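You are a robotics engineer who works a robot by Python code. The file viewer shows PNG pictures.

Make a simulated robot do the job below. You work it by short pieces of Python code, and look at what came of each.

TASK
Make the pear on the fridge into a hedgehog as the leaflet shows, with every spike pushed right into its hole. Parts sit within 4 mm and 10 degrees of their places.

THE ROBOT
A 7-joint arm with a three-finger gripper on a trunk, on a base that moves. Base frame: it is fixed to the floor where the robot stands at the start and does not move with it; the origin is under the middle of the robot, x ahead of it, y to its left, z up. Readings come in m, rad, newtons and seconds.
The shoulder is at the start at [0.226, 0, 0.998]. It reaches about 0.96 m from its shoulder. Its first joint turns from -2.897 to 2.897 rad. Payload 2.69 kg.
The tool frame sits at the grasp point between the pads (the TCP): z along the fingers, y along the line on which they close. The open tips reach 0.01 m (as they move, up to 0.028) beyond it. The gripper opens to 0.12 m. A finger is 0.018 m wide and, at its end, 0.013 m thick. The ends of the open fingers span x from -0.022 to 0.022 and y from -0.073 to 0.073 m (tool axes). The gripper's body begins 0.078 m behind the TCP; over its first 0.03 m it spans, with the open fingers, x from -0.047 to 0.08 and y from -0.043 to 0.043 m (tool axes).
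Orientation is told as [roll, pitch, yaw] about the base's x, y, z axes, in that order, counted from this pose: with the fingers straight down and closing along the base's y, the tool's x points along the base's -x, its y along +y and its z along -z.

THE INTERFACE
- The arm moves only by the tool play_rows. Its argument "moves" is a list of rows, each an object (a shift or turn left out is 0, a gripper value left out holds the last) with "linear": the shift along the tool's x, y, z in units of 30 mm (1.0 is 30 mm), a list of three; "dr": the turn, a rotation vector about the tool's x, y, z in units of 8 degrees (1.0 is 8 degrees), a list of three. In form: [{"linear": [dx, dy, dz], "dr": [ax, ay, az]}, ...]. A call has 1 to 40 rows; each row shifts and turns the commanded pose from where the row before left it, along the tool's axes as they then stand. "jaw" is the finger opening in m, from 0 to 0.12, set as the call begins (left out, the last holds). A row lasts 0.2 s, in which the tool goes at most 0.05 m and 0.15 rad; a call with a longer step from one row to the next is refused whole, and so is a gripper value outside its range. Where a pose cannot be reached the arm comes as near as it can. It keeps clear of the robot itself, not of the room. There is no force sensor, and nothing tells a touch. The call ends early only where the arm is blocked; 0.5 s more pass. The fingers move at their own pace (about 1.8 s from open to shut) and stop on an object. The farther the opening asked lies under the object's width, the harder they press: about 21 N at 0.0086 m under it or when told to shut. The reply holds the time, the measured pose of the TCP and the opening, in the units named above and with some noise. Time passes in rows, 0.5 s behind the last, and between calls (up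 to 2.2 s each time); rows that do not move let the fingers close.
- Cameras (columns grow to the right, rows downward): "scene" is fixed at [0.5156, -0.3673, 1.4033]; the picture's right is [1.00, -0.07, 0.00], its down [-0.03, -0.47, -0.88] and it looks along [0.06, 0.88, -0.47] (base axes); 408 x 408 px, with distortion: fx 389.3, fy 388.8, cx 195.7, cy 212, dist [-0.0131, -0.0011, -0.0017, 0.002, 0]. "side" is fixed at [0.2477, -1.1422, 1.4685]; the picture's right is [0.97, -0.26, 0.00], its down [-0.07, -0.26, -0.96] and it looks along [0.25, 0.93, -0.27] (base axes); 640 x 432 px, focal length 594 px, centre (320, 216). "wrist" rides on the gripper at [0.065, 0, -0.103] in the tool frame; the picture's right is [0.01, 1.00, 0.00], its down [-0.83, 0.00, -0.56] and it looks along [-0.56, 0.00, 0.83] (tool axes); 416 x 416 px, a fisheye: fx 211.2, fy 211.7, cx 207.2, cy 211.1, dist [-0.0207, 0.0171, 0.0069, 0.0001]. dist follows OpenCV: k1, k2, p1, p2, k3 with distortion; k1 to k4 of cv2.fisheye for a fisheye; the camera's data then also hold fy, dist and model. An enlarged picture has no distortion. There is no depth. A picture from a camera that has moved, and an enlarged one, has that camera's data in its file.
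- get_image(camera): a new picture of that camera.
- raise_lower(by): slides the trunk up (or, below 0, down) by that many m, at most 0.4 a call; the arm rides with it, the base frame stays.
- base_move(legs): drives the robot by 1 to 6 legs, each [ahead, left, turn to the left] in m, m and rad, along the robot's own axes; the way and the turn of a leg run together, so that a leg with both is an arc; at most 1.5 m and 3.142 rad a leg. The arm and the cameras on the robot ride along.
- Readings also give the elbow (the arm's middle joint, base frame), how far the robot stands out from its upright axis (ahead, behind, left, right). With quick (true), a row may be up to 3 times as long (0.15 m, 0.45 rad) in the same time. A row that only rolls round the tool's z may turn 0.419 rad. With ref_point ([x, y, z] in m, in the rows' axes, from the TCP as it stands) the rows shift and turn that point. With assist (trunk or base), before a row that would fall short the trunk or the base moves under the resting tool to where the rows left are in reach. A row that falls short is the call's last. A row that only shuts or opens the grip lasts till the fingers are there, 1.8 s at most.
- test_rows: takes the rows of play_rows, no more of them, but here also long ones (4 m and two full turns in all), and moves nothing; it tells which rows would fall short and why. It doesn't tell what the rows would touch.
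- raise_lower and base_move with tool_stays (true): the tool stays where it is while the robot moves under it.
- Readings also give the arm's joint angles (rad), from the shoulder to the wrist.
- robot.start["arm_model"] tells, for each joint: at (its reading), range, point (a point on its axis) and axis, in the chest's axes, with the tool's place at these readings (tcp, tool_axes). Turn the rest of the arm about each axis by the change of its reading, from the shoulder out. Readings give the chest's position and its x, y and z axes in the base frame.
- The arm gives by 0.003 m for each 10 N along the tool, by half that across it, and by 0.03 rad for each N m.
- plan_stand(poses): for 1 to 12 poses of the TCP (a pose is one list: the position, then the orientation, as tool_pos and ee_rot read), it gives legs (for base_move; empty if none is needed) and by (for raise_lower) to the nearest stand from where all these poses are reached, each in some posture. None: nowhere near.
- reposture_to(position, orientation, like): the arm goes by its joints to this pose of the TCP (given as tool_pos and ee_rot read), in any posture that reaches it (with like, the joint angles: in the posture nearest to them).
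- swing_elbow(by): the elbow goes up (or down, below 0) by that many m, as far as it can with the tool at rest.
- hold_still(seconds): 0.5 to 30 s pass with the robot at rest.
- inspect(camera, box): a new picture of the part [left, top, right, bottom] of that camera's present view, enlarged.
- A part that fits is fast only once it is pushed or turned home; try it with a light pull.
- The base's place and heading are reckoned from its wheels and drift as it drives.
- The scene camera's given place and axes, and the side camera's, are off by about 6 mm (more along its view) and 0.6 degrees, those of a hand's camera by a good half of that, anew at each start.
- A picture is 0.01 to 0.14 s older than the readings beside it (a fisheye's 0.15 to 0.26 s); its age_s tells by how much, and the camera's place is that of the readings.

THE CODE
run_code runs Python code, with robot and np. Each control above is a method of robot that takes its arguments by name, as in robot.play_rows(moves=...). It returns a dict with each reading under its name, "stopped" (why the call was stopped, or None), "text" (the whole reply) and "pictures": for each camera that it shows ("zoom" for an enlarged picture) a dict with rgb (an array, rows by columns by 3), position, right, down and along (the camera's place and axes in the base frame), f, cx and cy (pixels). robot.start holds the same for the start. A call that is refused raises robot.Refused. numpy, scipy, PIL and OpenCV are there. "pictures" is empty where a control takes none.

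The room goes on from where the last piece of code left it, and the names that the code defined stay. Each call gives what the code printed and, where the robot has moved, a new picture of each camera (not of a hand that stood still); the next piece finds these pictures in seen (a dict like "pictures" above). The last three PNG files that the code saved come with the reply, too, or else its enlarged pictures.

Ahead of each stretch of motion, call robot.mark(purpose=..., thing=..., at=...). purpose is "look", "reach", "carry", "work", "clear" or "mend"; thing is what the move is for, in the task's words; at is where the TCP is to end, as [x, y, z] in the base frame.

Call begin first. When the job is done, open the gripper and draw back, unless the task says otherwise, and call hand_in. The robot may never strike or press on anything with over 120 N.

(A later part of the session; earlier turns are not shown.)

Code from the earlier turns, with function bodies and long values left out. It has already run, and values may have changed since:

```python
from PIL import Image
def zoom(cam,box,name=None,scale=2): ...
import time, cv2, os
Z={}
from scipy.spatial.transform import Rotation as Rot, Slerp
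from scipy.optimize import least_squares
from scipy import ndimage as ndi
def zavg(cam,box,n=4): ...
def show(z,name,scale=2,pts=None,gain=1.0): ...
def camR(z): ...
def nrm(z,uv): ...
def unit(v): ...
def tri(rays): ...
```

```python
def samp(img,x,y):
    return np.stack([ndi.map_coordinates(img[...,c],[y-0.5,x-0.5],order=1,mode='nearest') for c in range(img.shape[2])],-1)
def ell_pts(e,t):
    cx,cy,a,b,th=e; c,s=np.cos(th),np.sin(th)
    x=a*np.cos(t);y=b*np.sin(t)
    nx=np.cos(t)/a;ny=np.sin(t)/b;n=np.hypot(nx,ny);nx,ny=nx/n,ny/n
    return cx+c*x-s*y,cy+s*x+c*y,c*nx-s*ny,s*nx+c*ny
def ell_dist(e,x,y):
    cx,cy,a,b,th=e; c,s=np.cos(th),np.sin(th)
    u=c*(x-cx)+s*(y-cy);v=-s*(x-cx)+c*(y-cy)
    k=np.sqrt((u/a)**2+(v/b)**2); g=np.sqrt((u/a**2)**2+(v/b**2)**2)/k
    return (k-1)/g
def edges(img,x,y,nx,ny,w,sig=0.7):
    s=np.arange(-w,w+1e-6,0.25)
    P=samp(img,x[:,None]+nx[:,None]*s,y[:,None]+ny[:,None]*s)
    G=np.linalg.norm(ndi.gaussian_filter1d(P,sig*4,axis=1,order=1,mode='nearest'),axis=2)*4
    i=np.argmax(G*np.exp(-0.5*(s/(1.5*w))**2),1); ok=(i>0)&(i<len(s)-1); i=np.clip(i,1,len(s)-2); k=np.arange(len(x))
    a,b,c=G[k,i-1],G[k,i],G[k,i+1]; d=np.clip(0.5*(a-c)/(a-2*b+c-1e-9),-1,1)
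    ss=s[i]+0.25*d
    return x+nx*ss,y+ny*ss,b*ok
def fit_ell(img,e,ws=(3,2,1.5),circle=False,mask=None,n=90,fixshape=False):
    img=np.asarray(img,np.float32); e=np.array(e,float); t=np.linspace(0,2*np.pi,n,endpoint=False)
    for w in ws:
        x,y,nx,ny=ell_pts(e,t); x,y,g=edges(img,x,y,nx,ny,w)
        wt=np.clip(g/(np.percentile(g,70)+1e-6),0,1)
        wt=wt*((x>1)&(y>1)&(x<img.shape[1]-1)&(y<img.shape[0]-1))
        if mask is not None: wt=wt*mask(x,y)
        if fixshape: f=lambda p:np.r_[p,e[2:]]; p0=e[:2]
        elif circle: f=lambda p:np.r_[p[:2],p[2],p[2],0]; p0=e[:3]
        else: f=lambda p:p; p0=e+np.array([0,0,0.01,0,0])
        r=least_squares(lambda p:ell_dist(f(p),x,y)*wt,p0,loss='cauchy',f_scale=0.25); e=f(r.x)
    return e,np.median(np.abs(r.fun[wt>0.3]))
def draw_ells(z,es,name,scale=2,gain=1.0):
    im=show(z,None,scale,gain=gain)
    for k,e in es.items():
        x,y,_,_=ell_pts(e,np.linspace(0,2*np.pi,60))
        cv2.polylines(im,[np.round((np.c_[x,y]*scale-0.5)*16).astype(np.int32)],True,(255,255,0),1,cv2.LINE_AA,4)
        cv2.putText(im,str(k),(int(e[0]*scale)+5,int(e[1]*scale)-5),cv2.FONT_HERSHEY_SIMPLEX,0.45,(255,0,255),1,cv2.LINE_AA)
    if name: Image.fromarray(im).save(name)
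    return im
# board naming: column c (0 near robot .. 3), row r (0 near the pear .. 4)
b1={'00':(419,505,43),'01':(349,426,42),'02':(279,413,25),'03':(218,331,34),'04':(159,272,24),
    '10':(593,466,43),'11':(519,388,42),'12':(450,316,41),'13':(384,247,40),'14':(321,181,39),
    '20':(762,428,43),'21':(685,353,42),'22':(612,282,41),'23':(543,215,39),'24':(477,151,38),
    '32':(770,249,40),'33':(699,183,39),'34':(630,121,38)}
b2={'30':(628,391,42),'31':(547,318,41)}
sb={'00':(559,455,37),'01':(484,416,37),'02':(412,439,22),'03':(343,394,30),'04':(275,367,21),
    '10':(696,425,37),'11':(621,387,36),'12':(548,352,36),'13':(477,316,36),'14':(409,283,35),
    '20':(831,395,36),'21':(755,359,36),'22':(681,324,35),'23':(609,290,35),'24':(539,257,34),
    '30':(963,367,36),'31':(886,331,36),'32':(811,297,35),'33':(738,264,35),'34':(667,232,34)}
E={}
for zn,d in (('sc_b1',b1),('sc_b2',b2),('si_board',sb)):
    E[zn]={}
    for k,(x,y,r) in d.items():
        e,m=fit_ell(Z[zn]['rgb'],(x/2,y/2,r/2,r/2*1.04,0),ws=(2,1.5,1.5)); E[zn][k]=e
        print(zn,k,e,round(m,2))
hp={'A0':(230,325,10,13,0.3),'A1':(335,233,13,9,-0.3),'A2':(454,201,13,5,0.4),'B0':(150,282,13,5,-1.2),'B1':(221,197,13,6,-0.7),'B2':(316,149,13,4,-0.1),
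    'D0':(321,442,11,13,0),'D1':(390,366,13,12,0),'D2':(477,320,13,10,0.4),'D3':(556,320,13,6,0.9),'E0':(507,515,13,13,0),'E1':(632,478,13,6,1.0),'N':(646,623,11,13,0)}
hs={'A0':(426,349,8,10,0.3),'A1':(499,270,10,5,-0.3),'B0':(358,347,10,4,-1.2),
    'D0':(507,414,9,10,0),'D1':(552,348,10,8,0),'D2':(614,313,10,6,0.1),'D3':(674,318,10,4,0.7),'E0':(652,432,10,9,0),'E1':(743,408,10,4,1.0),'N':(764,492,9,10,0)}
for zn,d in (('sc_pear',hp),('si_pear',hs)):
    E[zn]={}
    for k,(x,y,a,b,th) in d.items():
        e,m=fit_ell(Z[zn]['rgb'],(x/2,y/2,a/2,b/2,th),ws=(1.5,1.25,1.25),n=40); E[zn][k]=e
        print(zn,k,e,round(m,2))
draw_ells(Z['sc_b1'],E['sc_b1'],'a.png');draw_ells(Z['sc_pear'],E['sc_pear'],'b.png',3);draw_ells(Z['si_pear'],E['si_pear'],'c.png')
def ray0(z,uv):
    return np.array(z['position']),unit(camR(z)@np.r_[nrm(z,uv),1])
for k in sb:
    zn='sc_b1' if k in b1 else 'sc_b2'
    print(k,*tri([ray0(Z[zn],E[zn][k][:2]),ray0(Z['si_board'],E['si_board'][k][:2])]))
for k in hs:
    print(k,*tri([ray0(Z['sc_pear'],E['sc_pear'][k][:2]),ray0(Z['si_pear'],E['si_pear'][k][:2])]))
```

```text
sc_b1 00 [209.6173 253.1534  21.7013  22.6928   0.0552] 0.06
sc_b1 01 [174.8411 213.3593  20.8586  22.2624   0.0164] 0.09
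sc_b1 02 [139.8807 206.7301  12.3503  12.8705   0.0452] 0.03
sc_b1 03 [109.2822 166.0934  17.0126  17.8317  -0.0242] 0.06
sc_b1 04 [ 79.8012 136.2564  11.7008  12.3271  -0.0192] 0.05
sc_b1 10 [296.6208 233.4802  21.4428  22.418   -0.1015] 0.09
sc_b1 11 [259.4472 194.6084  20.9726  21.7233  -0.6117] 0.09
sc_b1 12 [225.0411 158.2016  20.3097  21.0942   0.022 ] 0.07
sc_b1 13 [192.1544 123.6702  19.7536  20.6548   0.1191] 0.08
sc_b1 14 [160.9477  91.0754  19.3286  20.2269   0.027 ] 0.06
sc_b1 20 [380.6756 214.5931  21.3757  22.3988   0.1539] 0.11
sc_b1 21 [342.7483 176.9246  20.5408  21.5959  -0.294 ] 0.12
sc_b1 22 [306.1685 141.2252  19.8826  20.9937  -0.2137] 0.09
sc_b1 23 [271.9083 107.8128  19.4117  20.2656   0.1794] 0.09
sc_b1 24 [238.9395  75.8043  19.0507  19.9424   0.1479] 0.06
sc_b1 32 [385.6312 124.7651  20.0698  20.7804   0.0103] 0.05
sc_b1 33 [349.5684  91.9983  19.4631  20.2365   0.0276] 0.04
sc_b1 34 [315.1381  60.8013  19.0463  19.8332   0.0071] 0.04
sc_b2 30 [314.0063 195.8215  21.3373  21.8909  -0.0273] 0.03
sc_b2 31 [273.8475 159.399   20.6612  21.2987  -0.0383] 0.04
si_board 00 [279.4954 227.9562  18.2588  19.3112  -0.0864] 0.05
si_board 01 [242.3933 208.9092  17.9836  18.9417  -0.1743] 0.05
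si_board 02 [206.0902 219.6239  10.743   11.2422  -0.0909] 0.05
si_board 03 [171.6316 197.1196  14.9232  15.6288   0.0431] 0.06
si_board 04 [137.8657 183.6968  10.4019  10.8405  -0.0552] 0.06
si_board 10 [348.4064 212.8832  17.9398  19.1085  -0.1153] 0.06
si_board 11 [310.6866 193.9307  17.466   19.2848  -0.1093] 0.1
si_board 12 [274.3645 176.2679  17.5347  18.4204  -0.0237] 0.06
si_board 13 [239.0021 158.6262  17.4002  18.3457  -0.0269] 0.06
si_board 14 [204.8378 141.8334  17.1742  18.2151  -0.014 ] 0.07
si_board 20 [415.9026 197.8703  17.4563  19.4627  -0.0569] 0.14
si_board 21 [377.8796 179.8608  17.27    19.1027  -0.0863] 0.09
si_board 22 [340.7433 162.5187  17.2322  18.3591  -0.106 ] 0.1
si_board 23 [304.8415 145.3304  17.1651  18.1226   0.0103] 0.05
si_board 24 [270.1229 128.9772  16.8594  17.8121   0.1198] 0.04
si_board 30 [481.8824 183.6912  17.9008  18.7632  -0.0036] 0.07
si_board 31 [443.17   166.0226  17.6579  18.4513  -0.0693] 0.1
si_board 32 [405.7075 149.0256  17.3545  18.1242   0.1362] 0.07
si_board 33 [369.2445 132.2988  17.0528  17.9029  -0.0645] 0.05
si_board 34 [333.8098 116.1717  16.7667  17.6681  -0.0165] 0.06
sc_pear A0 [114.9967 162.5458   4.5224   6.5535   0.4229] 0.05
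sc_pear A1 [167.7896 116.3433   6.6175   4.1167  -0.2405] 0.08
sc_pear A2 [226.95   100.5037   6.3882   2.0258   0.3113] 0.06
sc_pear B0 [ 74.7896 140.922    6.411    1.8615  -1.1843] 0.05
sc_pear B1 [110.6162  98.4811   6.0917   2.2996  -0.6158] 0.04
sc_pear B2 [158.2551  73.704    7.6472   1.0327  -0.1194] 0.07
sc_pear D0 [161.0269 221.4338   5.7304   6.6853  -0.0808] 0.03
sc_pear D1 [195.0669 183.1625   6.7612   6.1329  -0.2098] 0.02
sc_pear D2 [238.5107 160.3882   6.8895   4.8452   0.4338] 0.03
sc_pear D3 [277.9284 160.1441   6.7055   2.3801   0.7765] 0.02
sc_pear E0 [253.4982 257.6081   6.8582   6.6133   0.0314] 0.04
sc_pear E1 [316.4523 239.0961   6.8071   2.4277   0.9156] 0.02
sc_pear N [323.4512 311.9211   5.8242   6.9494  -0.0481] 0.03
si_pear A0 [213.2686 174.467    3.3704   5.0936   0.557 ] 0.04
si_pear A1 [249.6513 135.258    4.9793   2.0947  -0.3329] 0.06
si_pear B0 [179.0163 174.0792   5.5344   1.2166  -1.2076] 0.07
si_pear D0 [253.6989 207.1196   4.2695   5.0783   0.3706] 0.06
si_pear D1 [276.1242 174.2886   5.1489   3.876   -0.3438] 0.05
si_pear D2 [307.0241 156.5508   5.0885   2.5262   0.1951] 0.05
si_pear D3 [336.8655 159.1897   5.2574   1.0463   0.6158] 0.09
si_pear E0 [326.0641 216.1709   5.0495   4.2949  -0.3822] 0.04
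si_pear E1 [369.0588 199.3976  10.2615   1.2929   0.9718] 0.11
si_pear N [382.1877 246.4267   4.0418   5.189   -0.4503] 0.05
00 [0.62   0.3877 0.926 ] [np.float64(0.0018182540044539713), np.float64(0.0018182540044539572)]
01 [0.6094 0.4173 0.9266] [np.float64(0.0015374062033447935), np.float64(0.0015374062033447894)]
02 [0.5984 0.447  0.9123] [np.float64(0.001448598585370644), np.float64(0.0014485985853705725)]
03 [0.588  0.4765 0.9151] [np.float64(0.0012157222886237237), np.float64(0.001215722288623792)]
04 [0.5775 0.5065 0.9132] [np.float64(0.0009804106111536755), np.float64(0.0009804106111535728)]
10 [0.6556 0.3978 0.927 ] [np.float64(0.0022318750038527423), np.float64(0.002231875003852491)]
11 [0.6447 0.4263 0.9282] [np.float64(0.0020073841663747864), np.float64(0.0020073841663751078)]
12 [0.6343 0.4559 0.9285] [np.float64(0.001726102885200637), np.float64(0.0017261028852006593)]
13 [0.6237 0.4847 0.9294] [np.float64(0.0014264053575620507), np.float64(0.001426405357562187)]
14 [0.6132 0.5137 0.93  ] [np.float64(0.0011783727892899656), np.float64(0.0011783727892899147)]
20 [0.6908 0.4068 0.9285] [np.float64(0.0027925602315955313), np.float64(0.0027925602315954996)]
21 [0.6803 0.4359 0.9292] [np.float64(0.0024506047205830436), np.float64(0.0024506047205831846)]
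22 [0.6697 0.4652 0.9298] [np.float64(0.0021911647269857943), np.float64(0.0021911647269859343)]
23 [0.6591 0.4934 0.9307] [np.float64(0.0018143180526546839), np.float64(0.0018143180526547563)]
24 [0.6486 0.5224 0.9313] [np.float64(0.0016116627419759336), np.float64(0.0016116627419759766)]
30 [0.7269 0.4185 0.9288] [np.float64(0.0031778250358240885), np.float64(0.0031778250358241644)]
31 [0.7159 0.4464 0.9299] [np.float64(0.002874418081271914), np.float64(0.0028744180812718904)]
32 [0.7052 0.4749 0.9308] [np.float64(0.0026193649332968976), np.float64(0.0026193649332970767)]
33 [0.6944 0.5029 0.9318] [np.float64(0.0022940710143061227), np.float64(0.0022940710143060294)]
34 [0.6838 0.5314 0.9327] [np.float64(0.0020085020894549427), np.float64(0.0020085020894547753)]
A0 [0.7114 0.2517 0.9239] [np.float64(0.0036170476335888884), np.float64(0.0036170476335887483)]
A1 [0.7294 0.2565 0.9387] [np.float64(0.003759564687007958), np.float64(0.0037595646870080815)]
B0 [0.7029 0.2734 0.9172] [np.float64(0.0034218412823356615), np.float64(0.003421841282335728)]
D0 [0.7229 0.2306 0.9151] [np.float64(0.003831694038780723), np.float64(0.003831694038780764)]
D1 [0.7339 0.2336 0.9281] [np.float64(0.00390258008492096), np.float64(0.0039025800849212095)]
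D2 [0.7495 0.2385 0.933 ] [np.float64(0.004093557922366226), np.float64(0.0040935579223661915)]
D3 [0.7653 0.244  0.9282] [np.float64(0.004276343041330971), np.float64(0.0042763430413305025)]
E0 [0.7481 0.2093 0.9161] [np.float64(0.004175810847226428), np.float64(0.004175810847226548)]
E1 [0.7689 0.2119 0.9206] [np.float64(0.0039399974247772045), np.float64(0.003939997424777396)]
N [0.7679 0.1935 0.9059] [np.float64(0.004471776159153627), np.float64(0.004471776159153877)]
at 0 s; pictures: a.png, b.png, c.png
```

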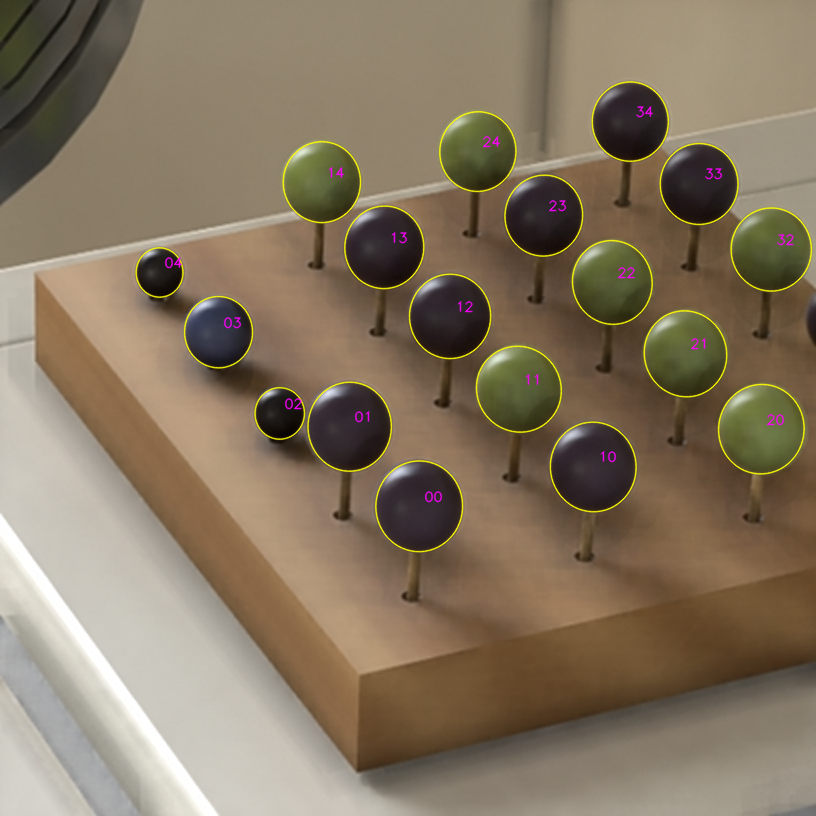

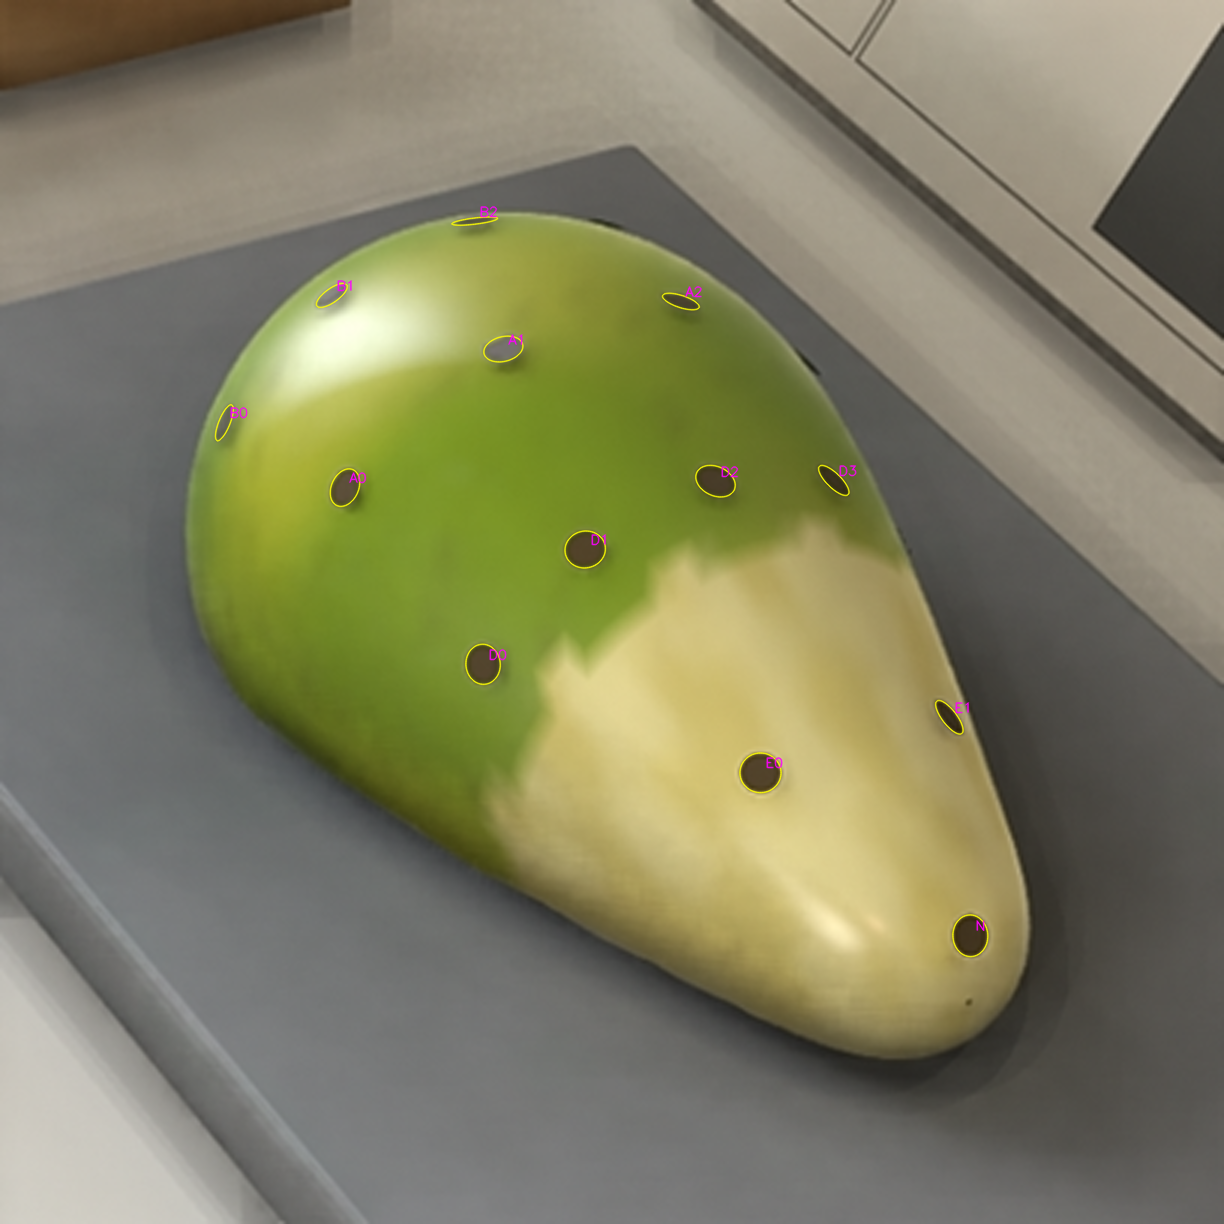

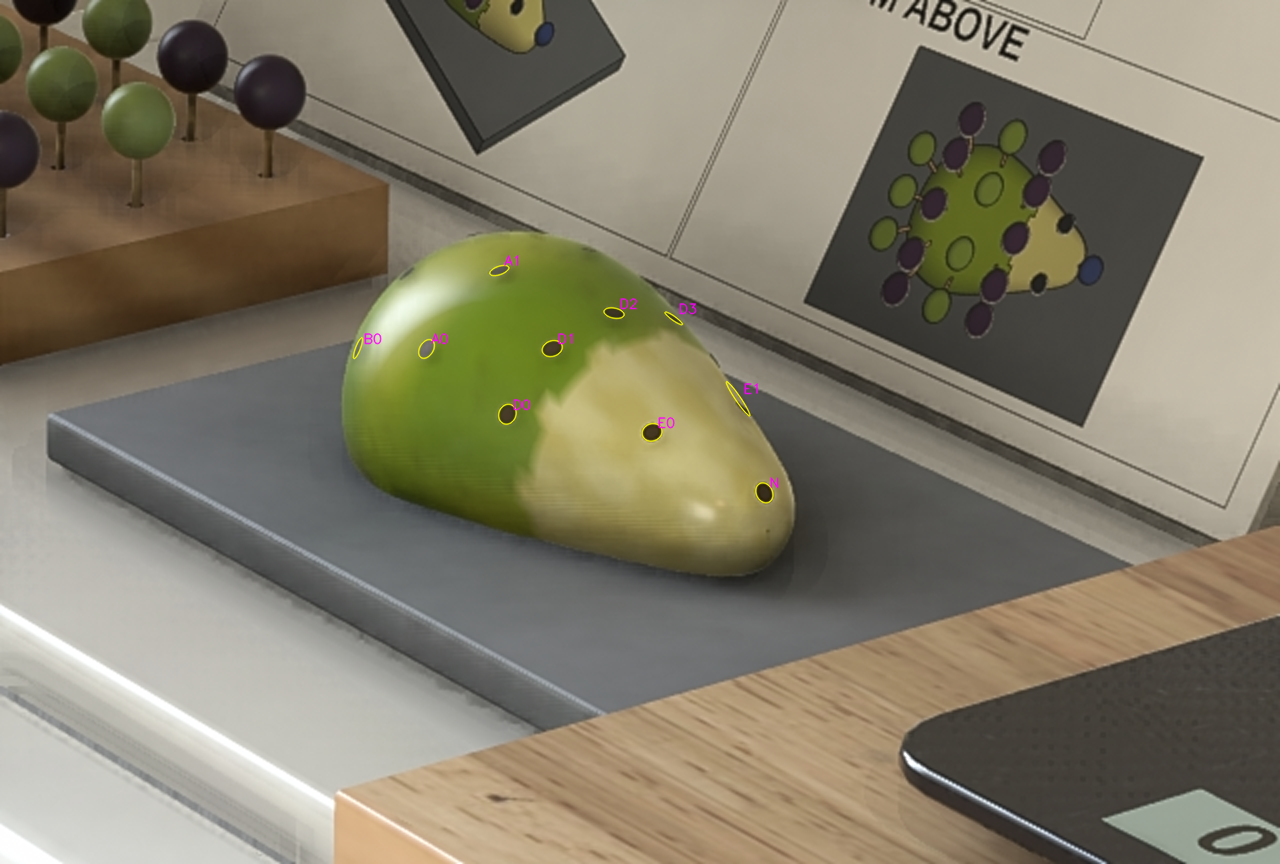

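```python
def mosaic(cam,box,n=2,F=None):
    tw,th=(68,68) if cam=='scene' else (107,72)
    W,H=(408,408) if cam=='scene' else (640,432)
    base=robot.start['pictures'][cam]; F=base['f']*6
    x0,y0,x1,y1=box
    M=dict(position=base['position'],right=base['right'],down=base['down'],along=base['along'],f=F,cx=(base['cx']-x0)*6,cy=(base['cy']-y0)*6,cam=cam)
    Wm,Hm=int((x1-x0)*6),int((y1-y0)*6)
    acc=np.zeros((Hm,Wm,3),np.float32);wt=np.zeros((Hm,Wm),np.float32)
    nx=max(1,int(np.ceil((x1-x0-tw)/(tw-8)))+1);ny=max(1,int(np.ceil((y1-y0-th)/(th-8)))+1)
    for xa in np.round(np.linspace(x0,max(x0,x1-tw),nx)):
        for ya in np.round(np.linspace(y0,max(y0,y1-th),ny)):
            z=zavg(cam,[int(xa),int(ya),int(xa+tw),int(ya+th)],n)
            s=F/z['f']; A=np.array([[s,0,(0.5-z['cx'])*s+M['cx']-0.5],[0,s,(0.5-z['cy'])*s+M['cy']-0.5]])
            h,w=z['rgb'].shape[:2]
            wm=np.outer(np.minimum(np.minimum(np.arange(h),np.arange(h)[::-1]),20),np.minimum(np.minimum(np.arange(w),np.arange(w)[::-1]),20)).astype(np.float32)
            ww=cv2.warpAffine(wm,A,(Wm,Hm)); acc+=cv2.warpAffine(z['rgb'],A,(Wm,Hm),flags=cv2.INTER_CUBIC,borderMode=cv2.BORDER_REPLICATE)*ww[...,None]; wt+=ww
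    M['rgb']=acc/np.maximum(wt,1e-6)[...,None]; return M
t=time.time()
Msc=mosaic('scene',[130,110,408,408],2); print(time.time()-t)
Msi=mosaic('side',[225,150,530,345],2); print(time.time()-t)
show(Msc,'a.png',1);show(Msi,'b.png',1)
```

```text
41.649718284606934
56.290735721588135
at 0 s; pictures: a.png, b.png
```

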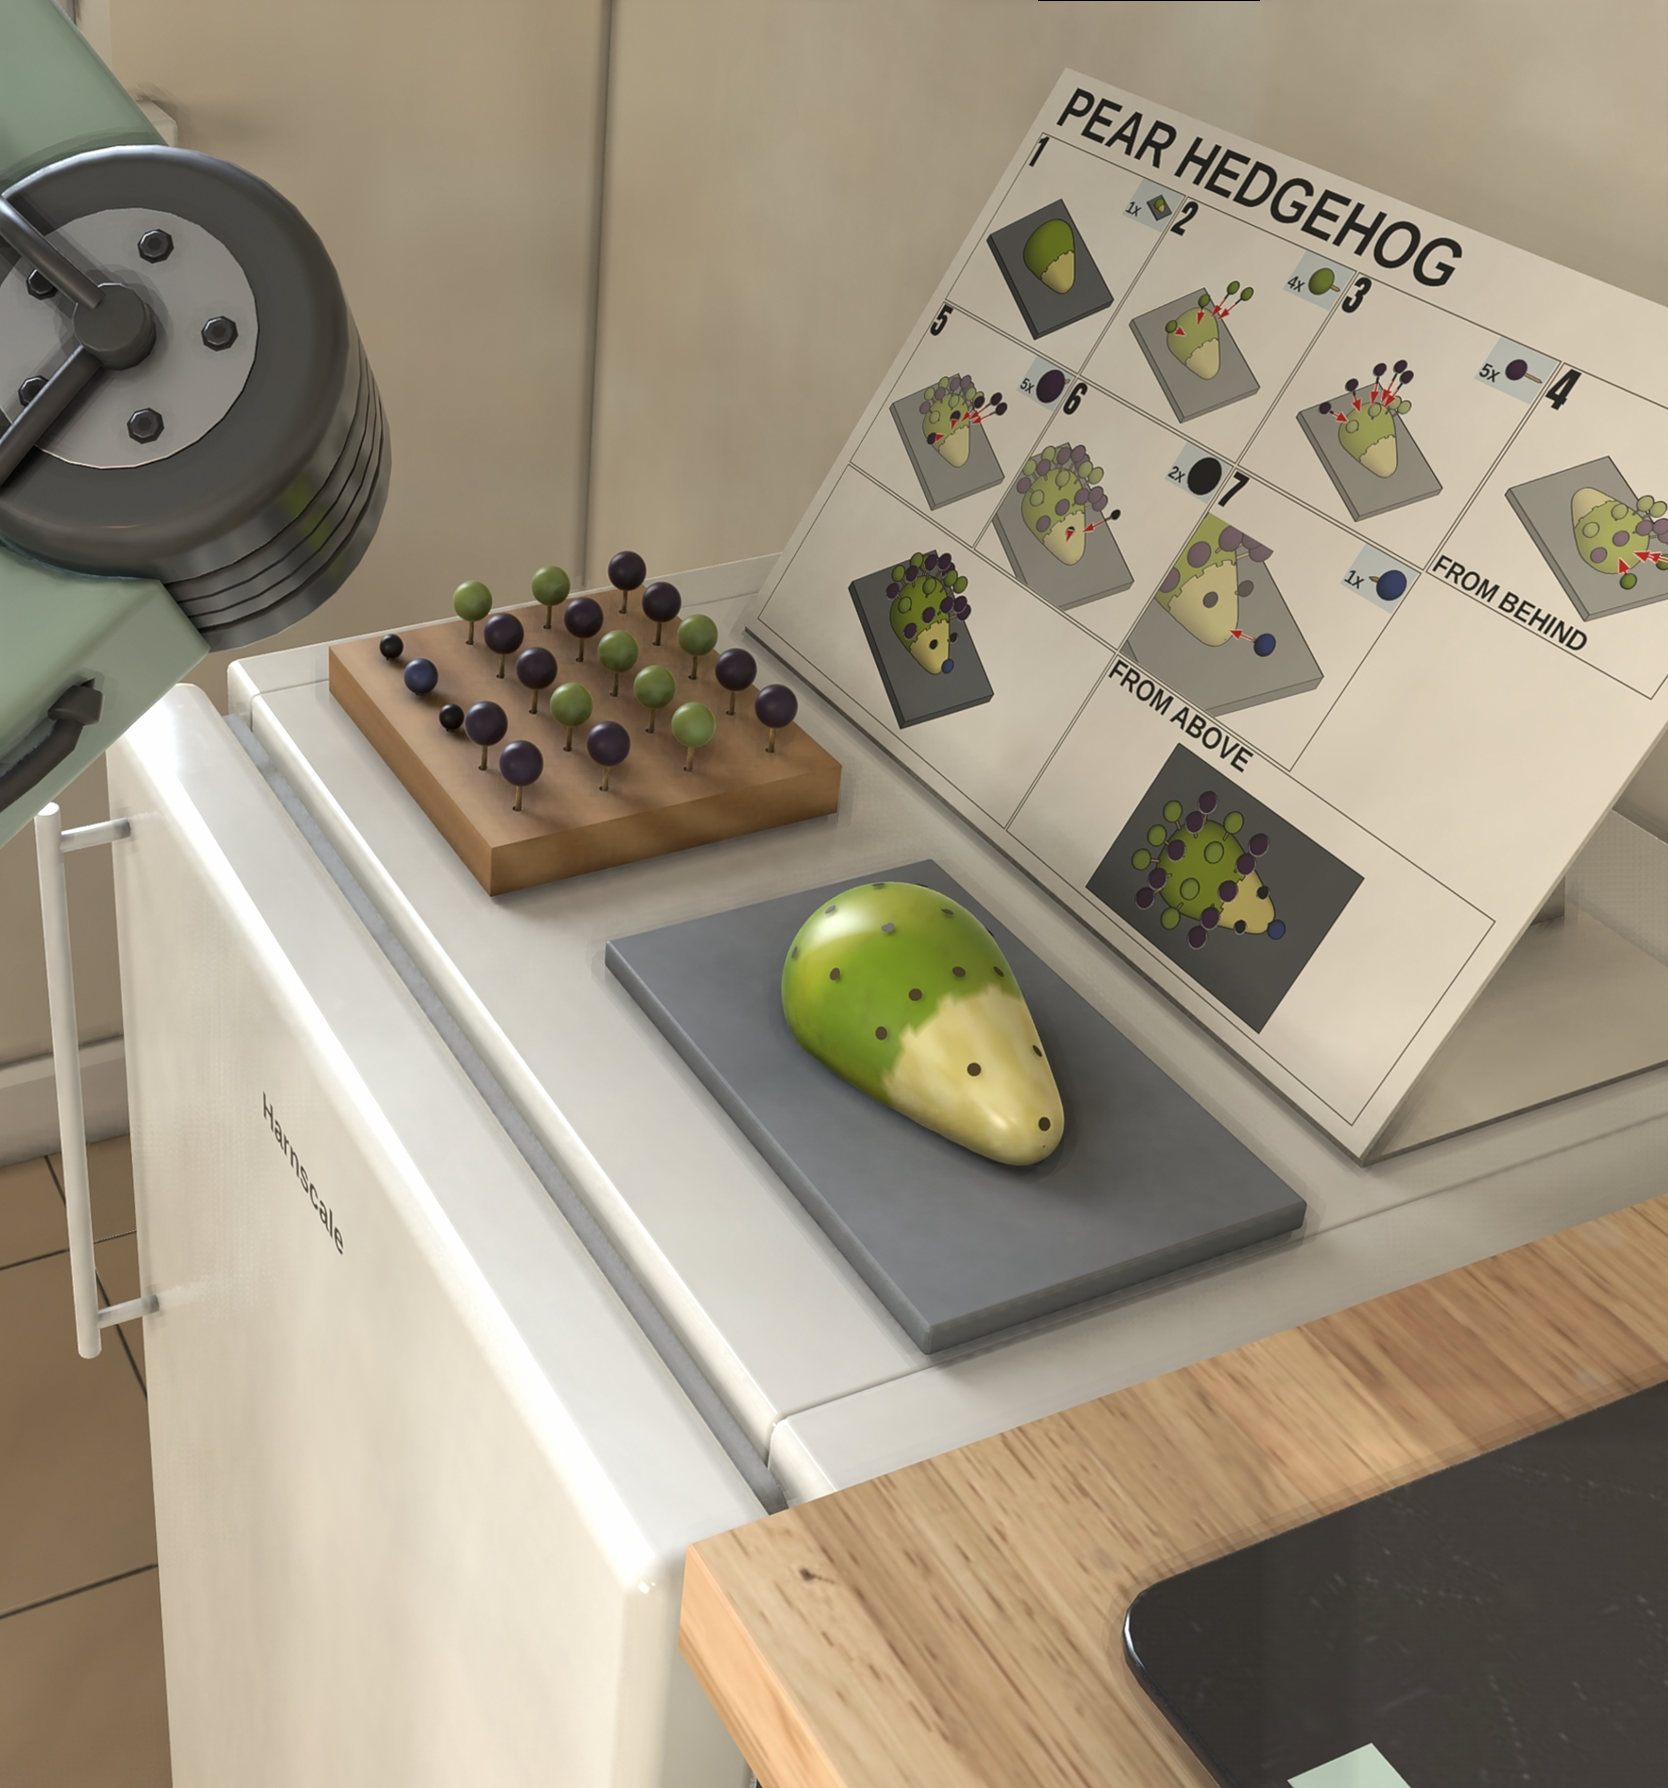

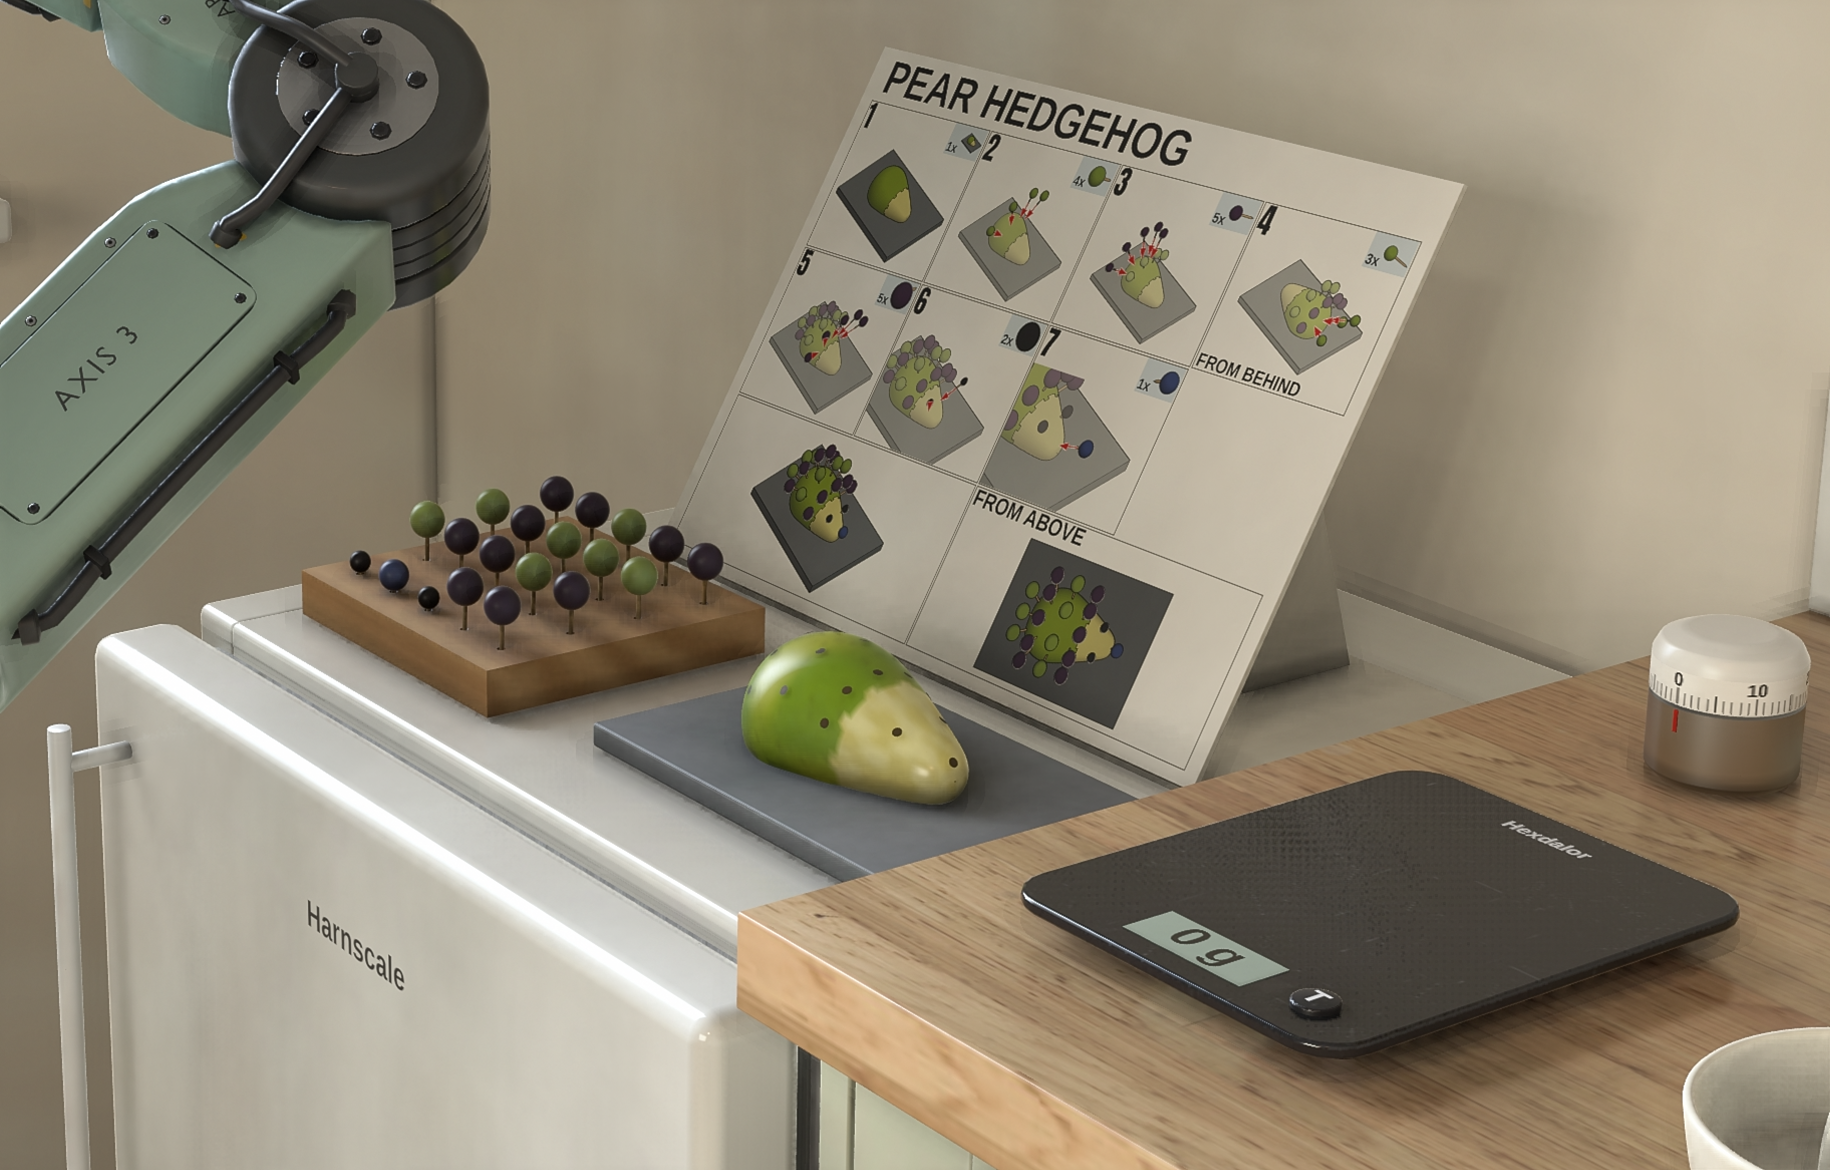

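```python
def fit_line(img,p,q,w=2.5,trim=0.1):
    p=np.array(p,float);q=np.array(q,float)
    for it in range(3):
        d=unit(q-p);n=np.array([-d[1],d[0]]);t=np.linspace(trim,1-trim,60)
        P=p+(q-p)*t[:,None]
        x,y,g=edges(img,P[:,0],P[:,1],np.full(60,n[0]),np.full(60,n[1]),w if it==0 else 1.75)
        off=(np.c_[x,y]-P)@n; wt=np.clip(g/np.percentile(g,70),0,1)
        r=least_squares(lambda a:(a[0]*(1-t)+a[1]*t-off)*wt,[0,0],loss='cauchy',f_scale=0.3)
        p=p+n*r.x[0];q=q+n*r.x[1]
    l=np.cross(np.r_[p,1],np.r_[q,1]);return l/np.hypot(l[0],l[1])
def isect(*ls):
    A=np.array(ls);return np.linalg.lstsq(A[:,:2],-A[:,2],rcond=None)[0]
# leaflet homography side<-scene
ps=np.float32([(1042,133),(1495,921),(1355,1124),(849,464),(1654,699),(1179,743),(1260,1032)])
pi=np.float32([(872,100),(1263,596),(1187,770),(740,395),(1344,415),(1032,538),(1116,728)])
H0,_=cv2.findHomography(ps,pi)
def hp_(img):
    g=cv2.cvtColor(img.astype(np.float32),cv2.COLOR_RGB2GRAY); return (cv2.GaussianBlur(g,(0,0),1.2)/(cv2.GaussianBlur(g,(0,0),12)+10)).astype(np.float32)
gs,gi=hp_(Msc['rgb']),hp_(Msi['rgb'])
gw=cv2.warpPerspective(gi,H0,(gs.shape[1],gs.shape[0]),flags=cv2.INTER_CUBIC|cv2.WARP_INVERSE_MAP)
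LP={}
cands={'L1':(1090,115),'L2':(1440,260),'L3':(1050,265),'L4':(1370,430),'L5':(1560,620),'L6':(945,430),'L7':(920,630),'L8':(1200,860),'L9':(1385,580),'L10':(1150,690),'L11':(1600,540),'L12':(1255,920),'L13':(1200,470)}
for k,(x,y) in cands.items():
    T=gs[y-40:y+40,x-40:x+40];I=gw[y-40:y+40,x-40:x+40]
    cc,Wp=cv2.findTransformECC(T,I,np.eye(2,3,dtype=np.float32),cv2.MOTION_AFFINE,(3,100,1e-6),None,1)
    c=Wp@np.array([40,40,1.])+[x-40,y-40]; q=H0@np.r_[c,1];q=q[:2]/q[2]
    LP[k]=(np.array([x,y])+0.5,q+0.5); print(k,round(cc,3),c-[x,y])
OBS=[]  # (image id, point name, normalised xy, sigma in normalised units)
def addobs(im,name,z,uv,sig=0.3): OBS.append((im,name,nrm(z,np.array(uv[:2],float)),sig/z['f']))
for k,(a,b) in LP.items(): addobs('scene',k,Msc,a,0.3);addobs('side',k,Msi,b,0.3)
for zn in ('sc_b1','sc_b2'):
    for k,e in E[zn].items(): addobs('scene','g'+k,Z[zn],e,0.3)
for k,e in E['si_board'].items(): addobs('side','g'+k,Z['si_board'],e,0.3)
for k,e in E['sc_pear'].items(): addobs('scene',k,Z['sc_pear'],e,0.2 if k not in('B2',) else 0.8)
for k,e in E['si_pear'].items():
    if k!='E1': addobs('side',k,Z['si_pear'],e,0.2 if k not in ('B0','D3') else 0.5)
man={'bt0':((330,648),(303,570)),'bt1':((492,847),(487,671)),'bt2':((840,766),(764,609)),'bb1':((491,895),(487,717)),
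     'cnt':((688,1545),(740,913)),'knot':((808,1574),(822,914)),'disp':((1372,1745),(1172,912)),
     'el1':((155,244),(372,35)),'el2':((219,332),(416,79)),'el3':((145,425),(380,130)),'hand':((47,808),(59,730)),'ltl':((1067,67),(886,46)),'sl0':((607,942),(595,723))}
for k,(a,b) in man.items(): addobs('scene',k,Msc,np.array(a)+0.5,1.5);addobs('side',k,Msi,np.array(b)+0.5,1.5)
CAM0={c:(np.array(robot.start['pictures'][c]['position']),camR(robot.start['pictures'][c])) for c in('scene','side')}
def campose(c,d): p,R=CAM0[c]; return p+R@d[:3],R@Rot.from_rotvec(d[3:]).as_matrix()
names=[n for n in dict.fromkeys(o[1] for o in OBS) if sum(o[1]==n for o in OBS)>1]
P0=np.array([tri([(CAM0[o[0]][0],unit(CAM0[o[0]][1]@np.r_[o[2],1])) for o in OBS if o[1]==n])[0] for n in names])
gr=[i for i,n in enumerate(names) if n[0]=='g' and n not in('g02','g03','g04')]
def res(x):
    cams={'scene':campose('scene',x[:6]),'side':campose('side',x[6:12])};P=x[12:].reshape(-1,3);r=[]
    for im,n,xy,s in OBS:
        if n not in names: continue
        p,R=cams[im];q=R.T@(P[names.index(n)]-p);r+=list((q[:2]/q[2]-xy)/s)
    pr=np.array([.005,.005,.01,.008,.008,.008]*2)
    return np.r_[r,x[:12]/pr,(P[gr,2]-P[gr,2].mean())/0.0002]
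sol=least_squares(res,np.r_[np.zeros(12),P0.ravel()],loss='soft_l1',x_scale=0.001)
print(sol.x[:12],np.sqrt(np.mean(sol.fun**2)))
PT=dict(zip(names,sol.x[12:].reshape(-1,3)))
CAM={'scene':campose('scene',sol.x[:6]),'side':campose('side',sol.x[6:12])}
for n in names: print(n,PT[n])
```

```text
L1 0.977 [0.1495 0.3525]
L2 0.983 [1.8022 0.2765]
L3 0.978 [-0.4318  0.2395]
L4 0.957 [0.568  0.0522]
L5 0.889 [ 1.135  -0.1522]
L6 0.969 [-1.1169 -0.5082]
L7 0.983 [-1.5265 -1.7278]
L8 0.963 [-1.5334 -1.883 ]
L9 0.924 [ 0.1333 -0.3285]
L10 0.959 [-1.0409 -1.2652]
L11 0.949 [1.9087 0.3897]
L12 0.973 [-1.4859 -1.913 ]
L13 0.986 [-0.3366 -0.223 ]
[ 0.0006 -0.0008 -0.0023  0.0012  0.0011 -0.0005 -0.0006  0.001   0.001  -0.0046 -0.0032  0.0035] 0.20481501659247128
L1 [0.9037 0.6392 1.1035]
L2 [0.971  0.4404 1.1043]
L3 [0.8813 0.6026 1.0462]
L4 [0.944  0.4149 1.0464]
L5 [0.9664 0.3051 1.023 ]
L6 [0.8389 0.5919 0.9716]
L7 [0.8174 0.5287 0.9025]
L8 [0.8769 0.3475 0.8992]
L9 [0.9361 0.3671 1.0074]
L10 [0.8761 0.4147 0.9353]
L11 [0.9793 0.3146 1.0485]
L12 [0.8856 0.314  0.8948]
L13 [0.9038 0.4651 1.0079]
g00 [0.6263 0.4333 0.9003]
g01 [0.6155 0.4656 0.9003]
g02 [0.6039 0.4971 0.8852]
g03 [0.5933 0.5295 0.8874]
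g04 [0.5824 0.5619 0.8851]
g10 [0.664  0.446  0.9003]
g11 [0.6531 0.4784 0.9004]
g12 [0.6424 0.5105 0.9003]
g13 [0.6316 0.5427 0.9003]
g14 [0.6208 0.5746 0.9004]
g20 [0.7016 0.4584 0.9004]
g21 [0.691  0.4907 0.9004]
g22 [0.6802 0.5231 0.9003]
g23 [0.6694 0.555  0.9003]
g24 [0.6586 0.5872 0.9003]
g32 [0.7181 0.5356 0.9003]
g33 [0.7073 0.5677 0.9003]
g34 [0.6965 0.5998 0.9003]
g30 [0.7397 0.4713 0.9003]
g31 [0.7289 0.5034 0.9003]
A0 [0.7195 0.2837 0.9021]
A1 [0.7386 0.2897 0.9168]
B0 [0.711  0.3073 0.8946]
D0 [0.7307 0.2597 0.8942]
D1 [0.7423 0.2636 0.9072]
D2 [0.7587 0.2689 0.9121]
D3 [0.7749 0.2743 0.9073]
E0 [0.7562 0.236  0.8962]
N [0.7758 0.2178 0.8869]
bt0 [0.5548 0.5725 0.8792]
bt1 [0.6121 0.4068 0.8777]
bt2 [0.7666 0.4586 0.8768]
bb1 [0.6121 0.4069 0.8543]
cnt [0.6214 0.0372 0.9121]
knot [0.6496 0.0251 0.9136]
disp [ 0.7611 -0.0431  0.9308]
el1 [0.5    0.0996 1.2414]
el2 [0.5127 0.0846 1.2273]
el3 [0.497  0.0732 1.2119]
hand [0.4228 0.5424 0.8166]
ltl [0.901  0.6689 1.1174]
sl0 [0.6513 0.3555 0.8665]
at 0 s; pictures: none, as the robot has not moved
```

```python
def proj(z,P,pose=None):
    p,R=pose if pose is not None else (z['pose'] if 'pose' in z else CAM[z['cam']])
    q=(np.asarray(P,float)-p)@R
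    return np.stack([q[...,0]/q[...,2]*z['f']+z['cx'],q[...,1]/q[...,2]*z['f']+z['cy']],-1)
def ray(z,uv,pose=None):
    p,R=pose if pose is not None else (z['pose'] if 'pose' in z else CAM[z['cam']])
    return p,unit(R@np.r_[nrm(z,np.array(uv[:2],float)),1])
def hit(z,uv,p0,n):
    o,d=ray(z,uv);return o+d*np.dot(p0-o,n)/np.dot(d,n)
LL=np.array([PT['L%d'%i] for i in range(1,14)]);Lc=LL.mean(0);u,s,vt=np.linalg.svd(LL-Lc);Ln=vt[2]*np.sign(vt[2][2]);print(Ln,s,np.degrees(np.arccos(Ln[2])))
Lx=unit(np.cross([0,0,1],Ln));Ly=np.cross(Ln,Lx);print(Lx,Ly)
for nm,z,uv in (('tl',Msi,(886,46)),('tr',Msi,(1464,184)),('br',Msc,(1360,1158)),('bl',Msc,(742,625))):
    p=hit(z,uv,Lc,Ln);print(nm,p,(p-Lc)@Lx,(p-Lc)@Ly)
def rect(z,x0,x1,y0,y1,ppm):
    xs=x0+(np.arange(int((x1-x0)*ppm))+0.5)/ppm;ys=y1-(np.arange(int((y1-y0)*ppm))+0.5)/ppm
    P=Lc+xs[None,:,None]*Lx+ys[:,None,None]*Ly;uv=proj(z,P).astype(np.float32)-0.5
    return cv2.remap(z['rgb'],uv[...,0],uv[...,1],cv2.INTER_CUBIC)
show(rect(Msc,-0.25,0.22,-0.17,0.16,3500),'a.png',1)
show(rect(Msi,-0.25,0.22,-0.17,0.16,3500),'b.png',1)
for nm,uv in (('s0',(607,942)),('s1',(931,859)),('s2',(1306,1203)),('s3',(932,1326))):
    print(nm,hit(Msc,uv,np.array([0,0,0.8665]),np.array([0,0,1.])))
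```

```text
[-0.8199 -0.2755  0.5018] [0.4198 0.2857 0.0007] 59.88068038931552
[ 0.3186 -0.9479  0.    ] [0.4757 0.1599 0.865 ]
tl [0.9015 0.6708 1.1173] -0.2184154333940323 0.13646488936616213
tr [1.0351 0.2733 1.1172] 0.2009591460585736 0.13634903864915707
br [0.893  0.225  0.8585] 0.20149749150398935 -0.1627341103175077
bl [0.7589 0.6214 0.8571] -0.21702523174580102 -0.16436307370061903
s0 [0.6511 0.3559 0.8665]
s1 [0.7911 0.4026 0.8665]
s2 [0.8601 0.1963 0.8665]
s3 [0.7215 0.1511 0.8665]
at 0 s; pictures: a.png, b.png
```

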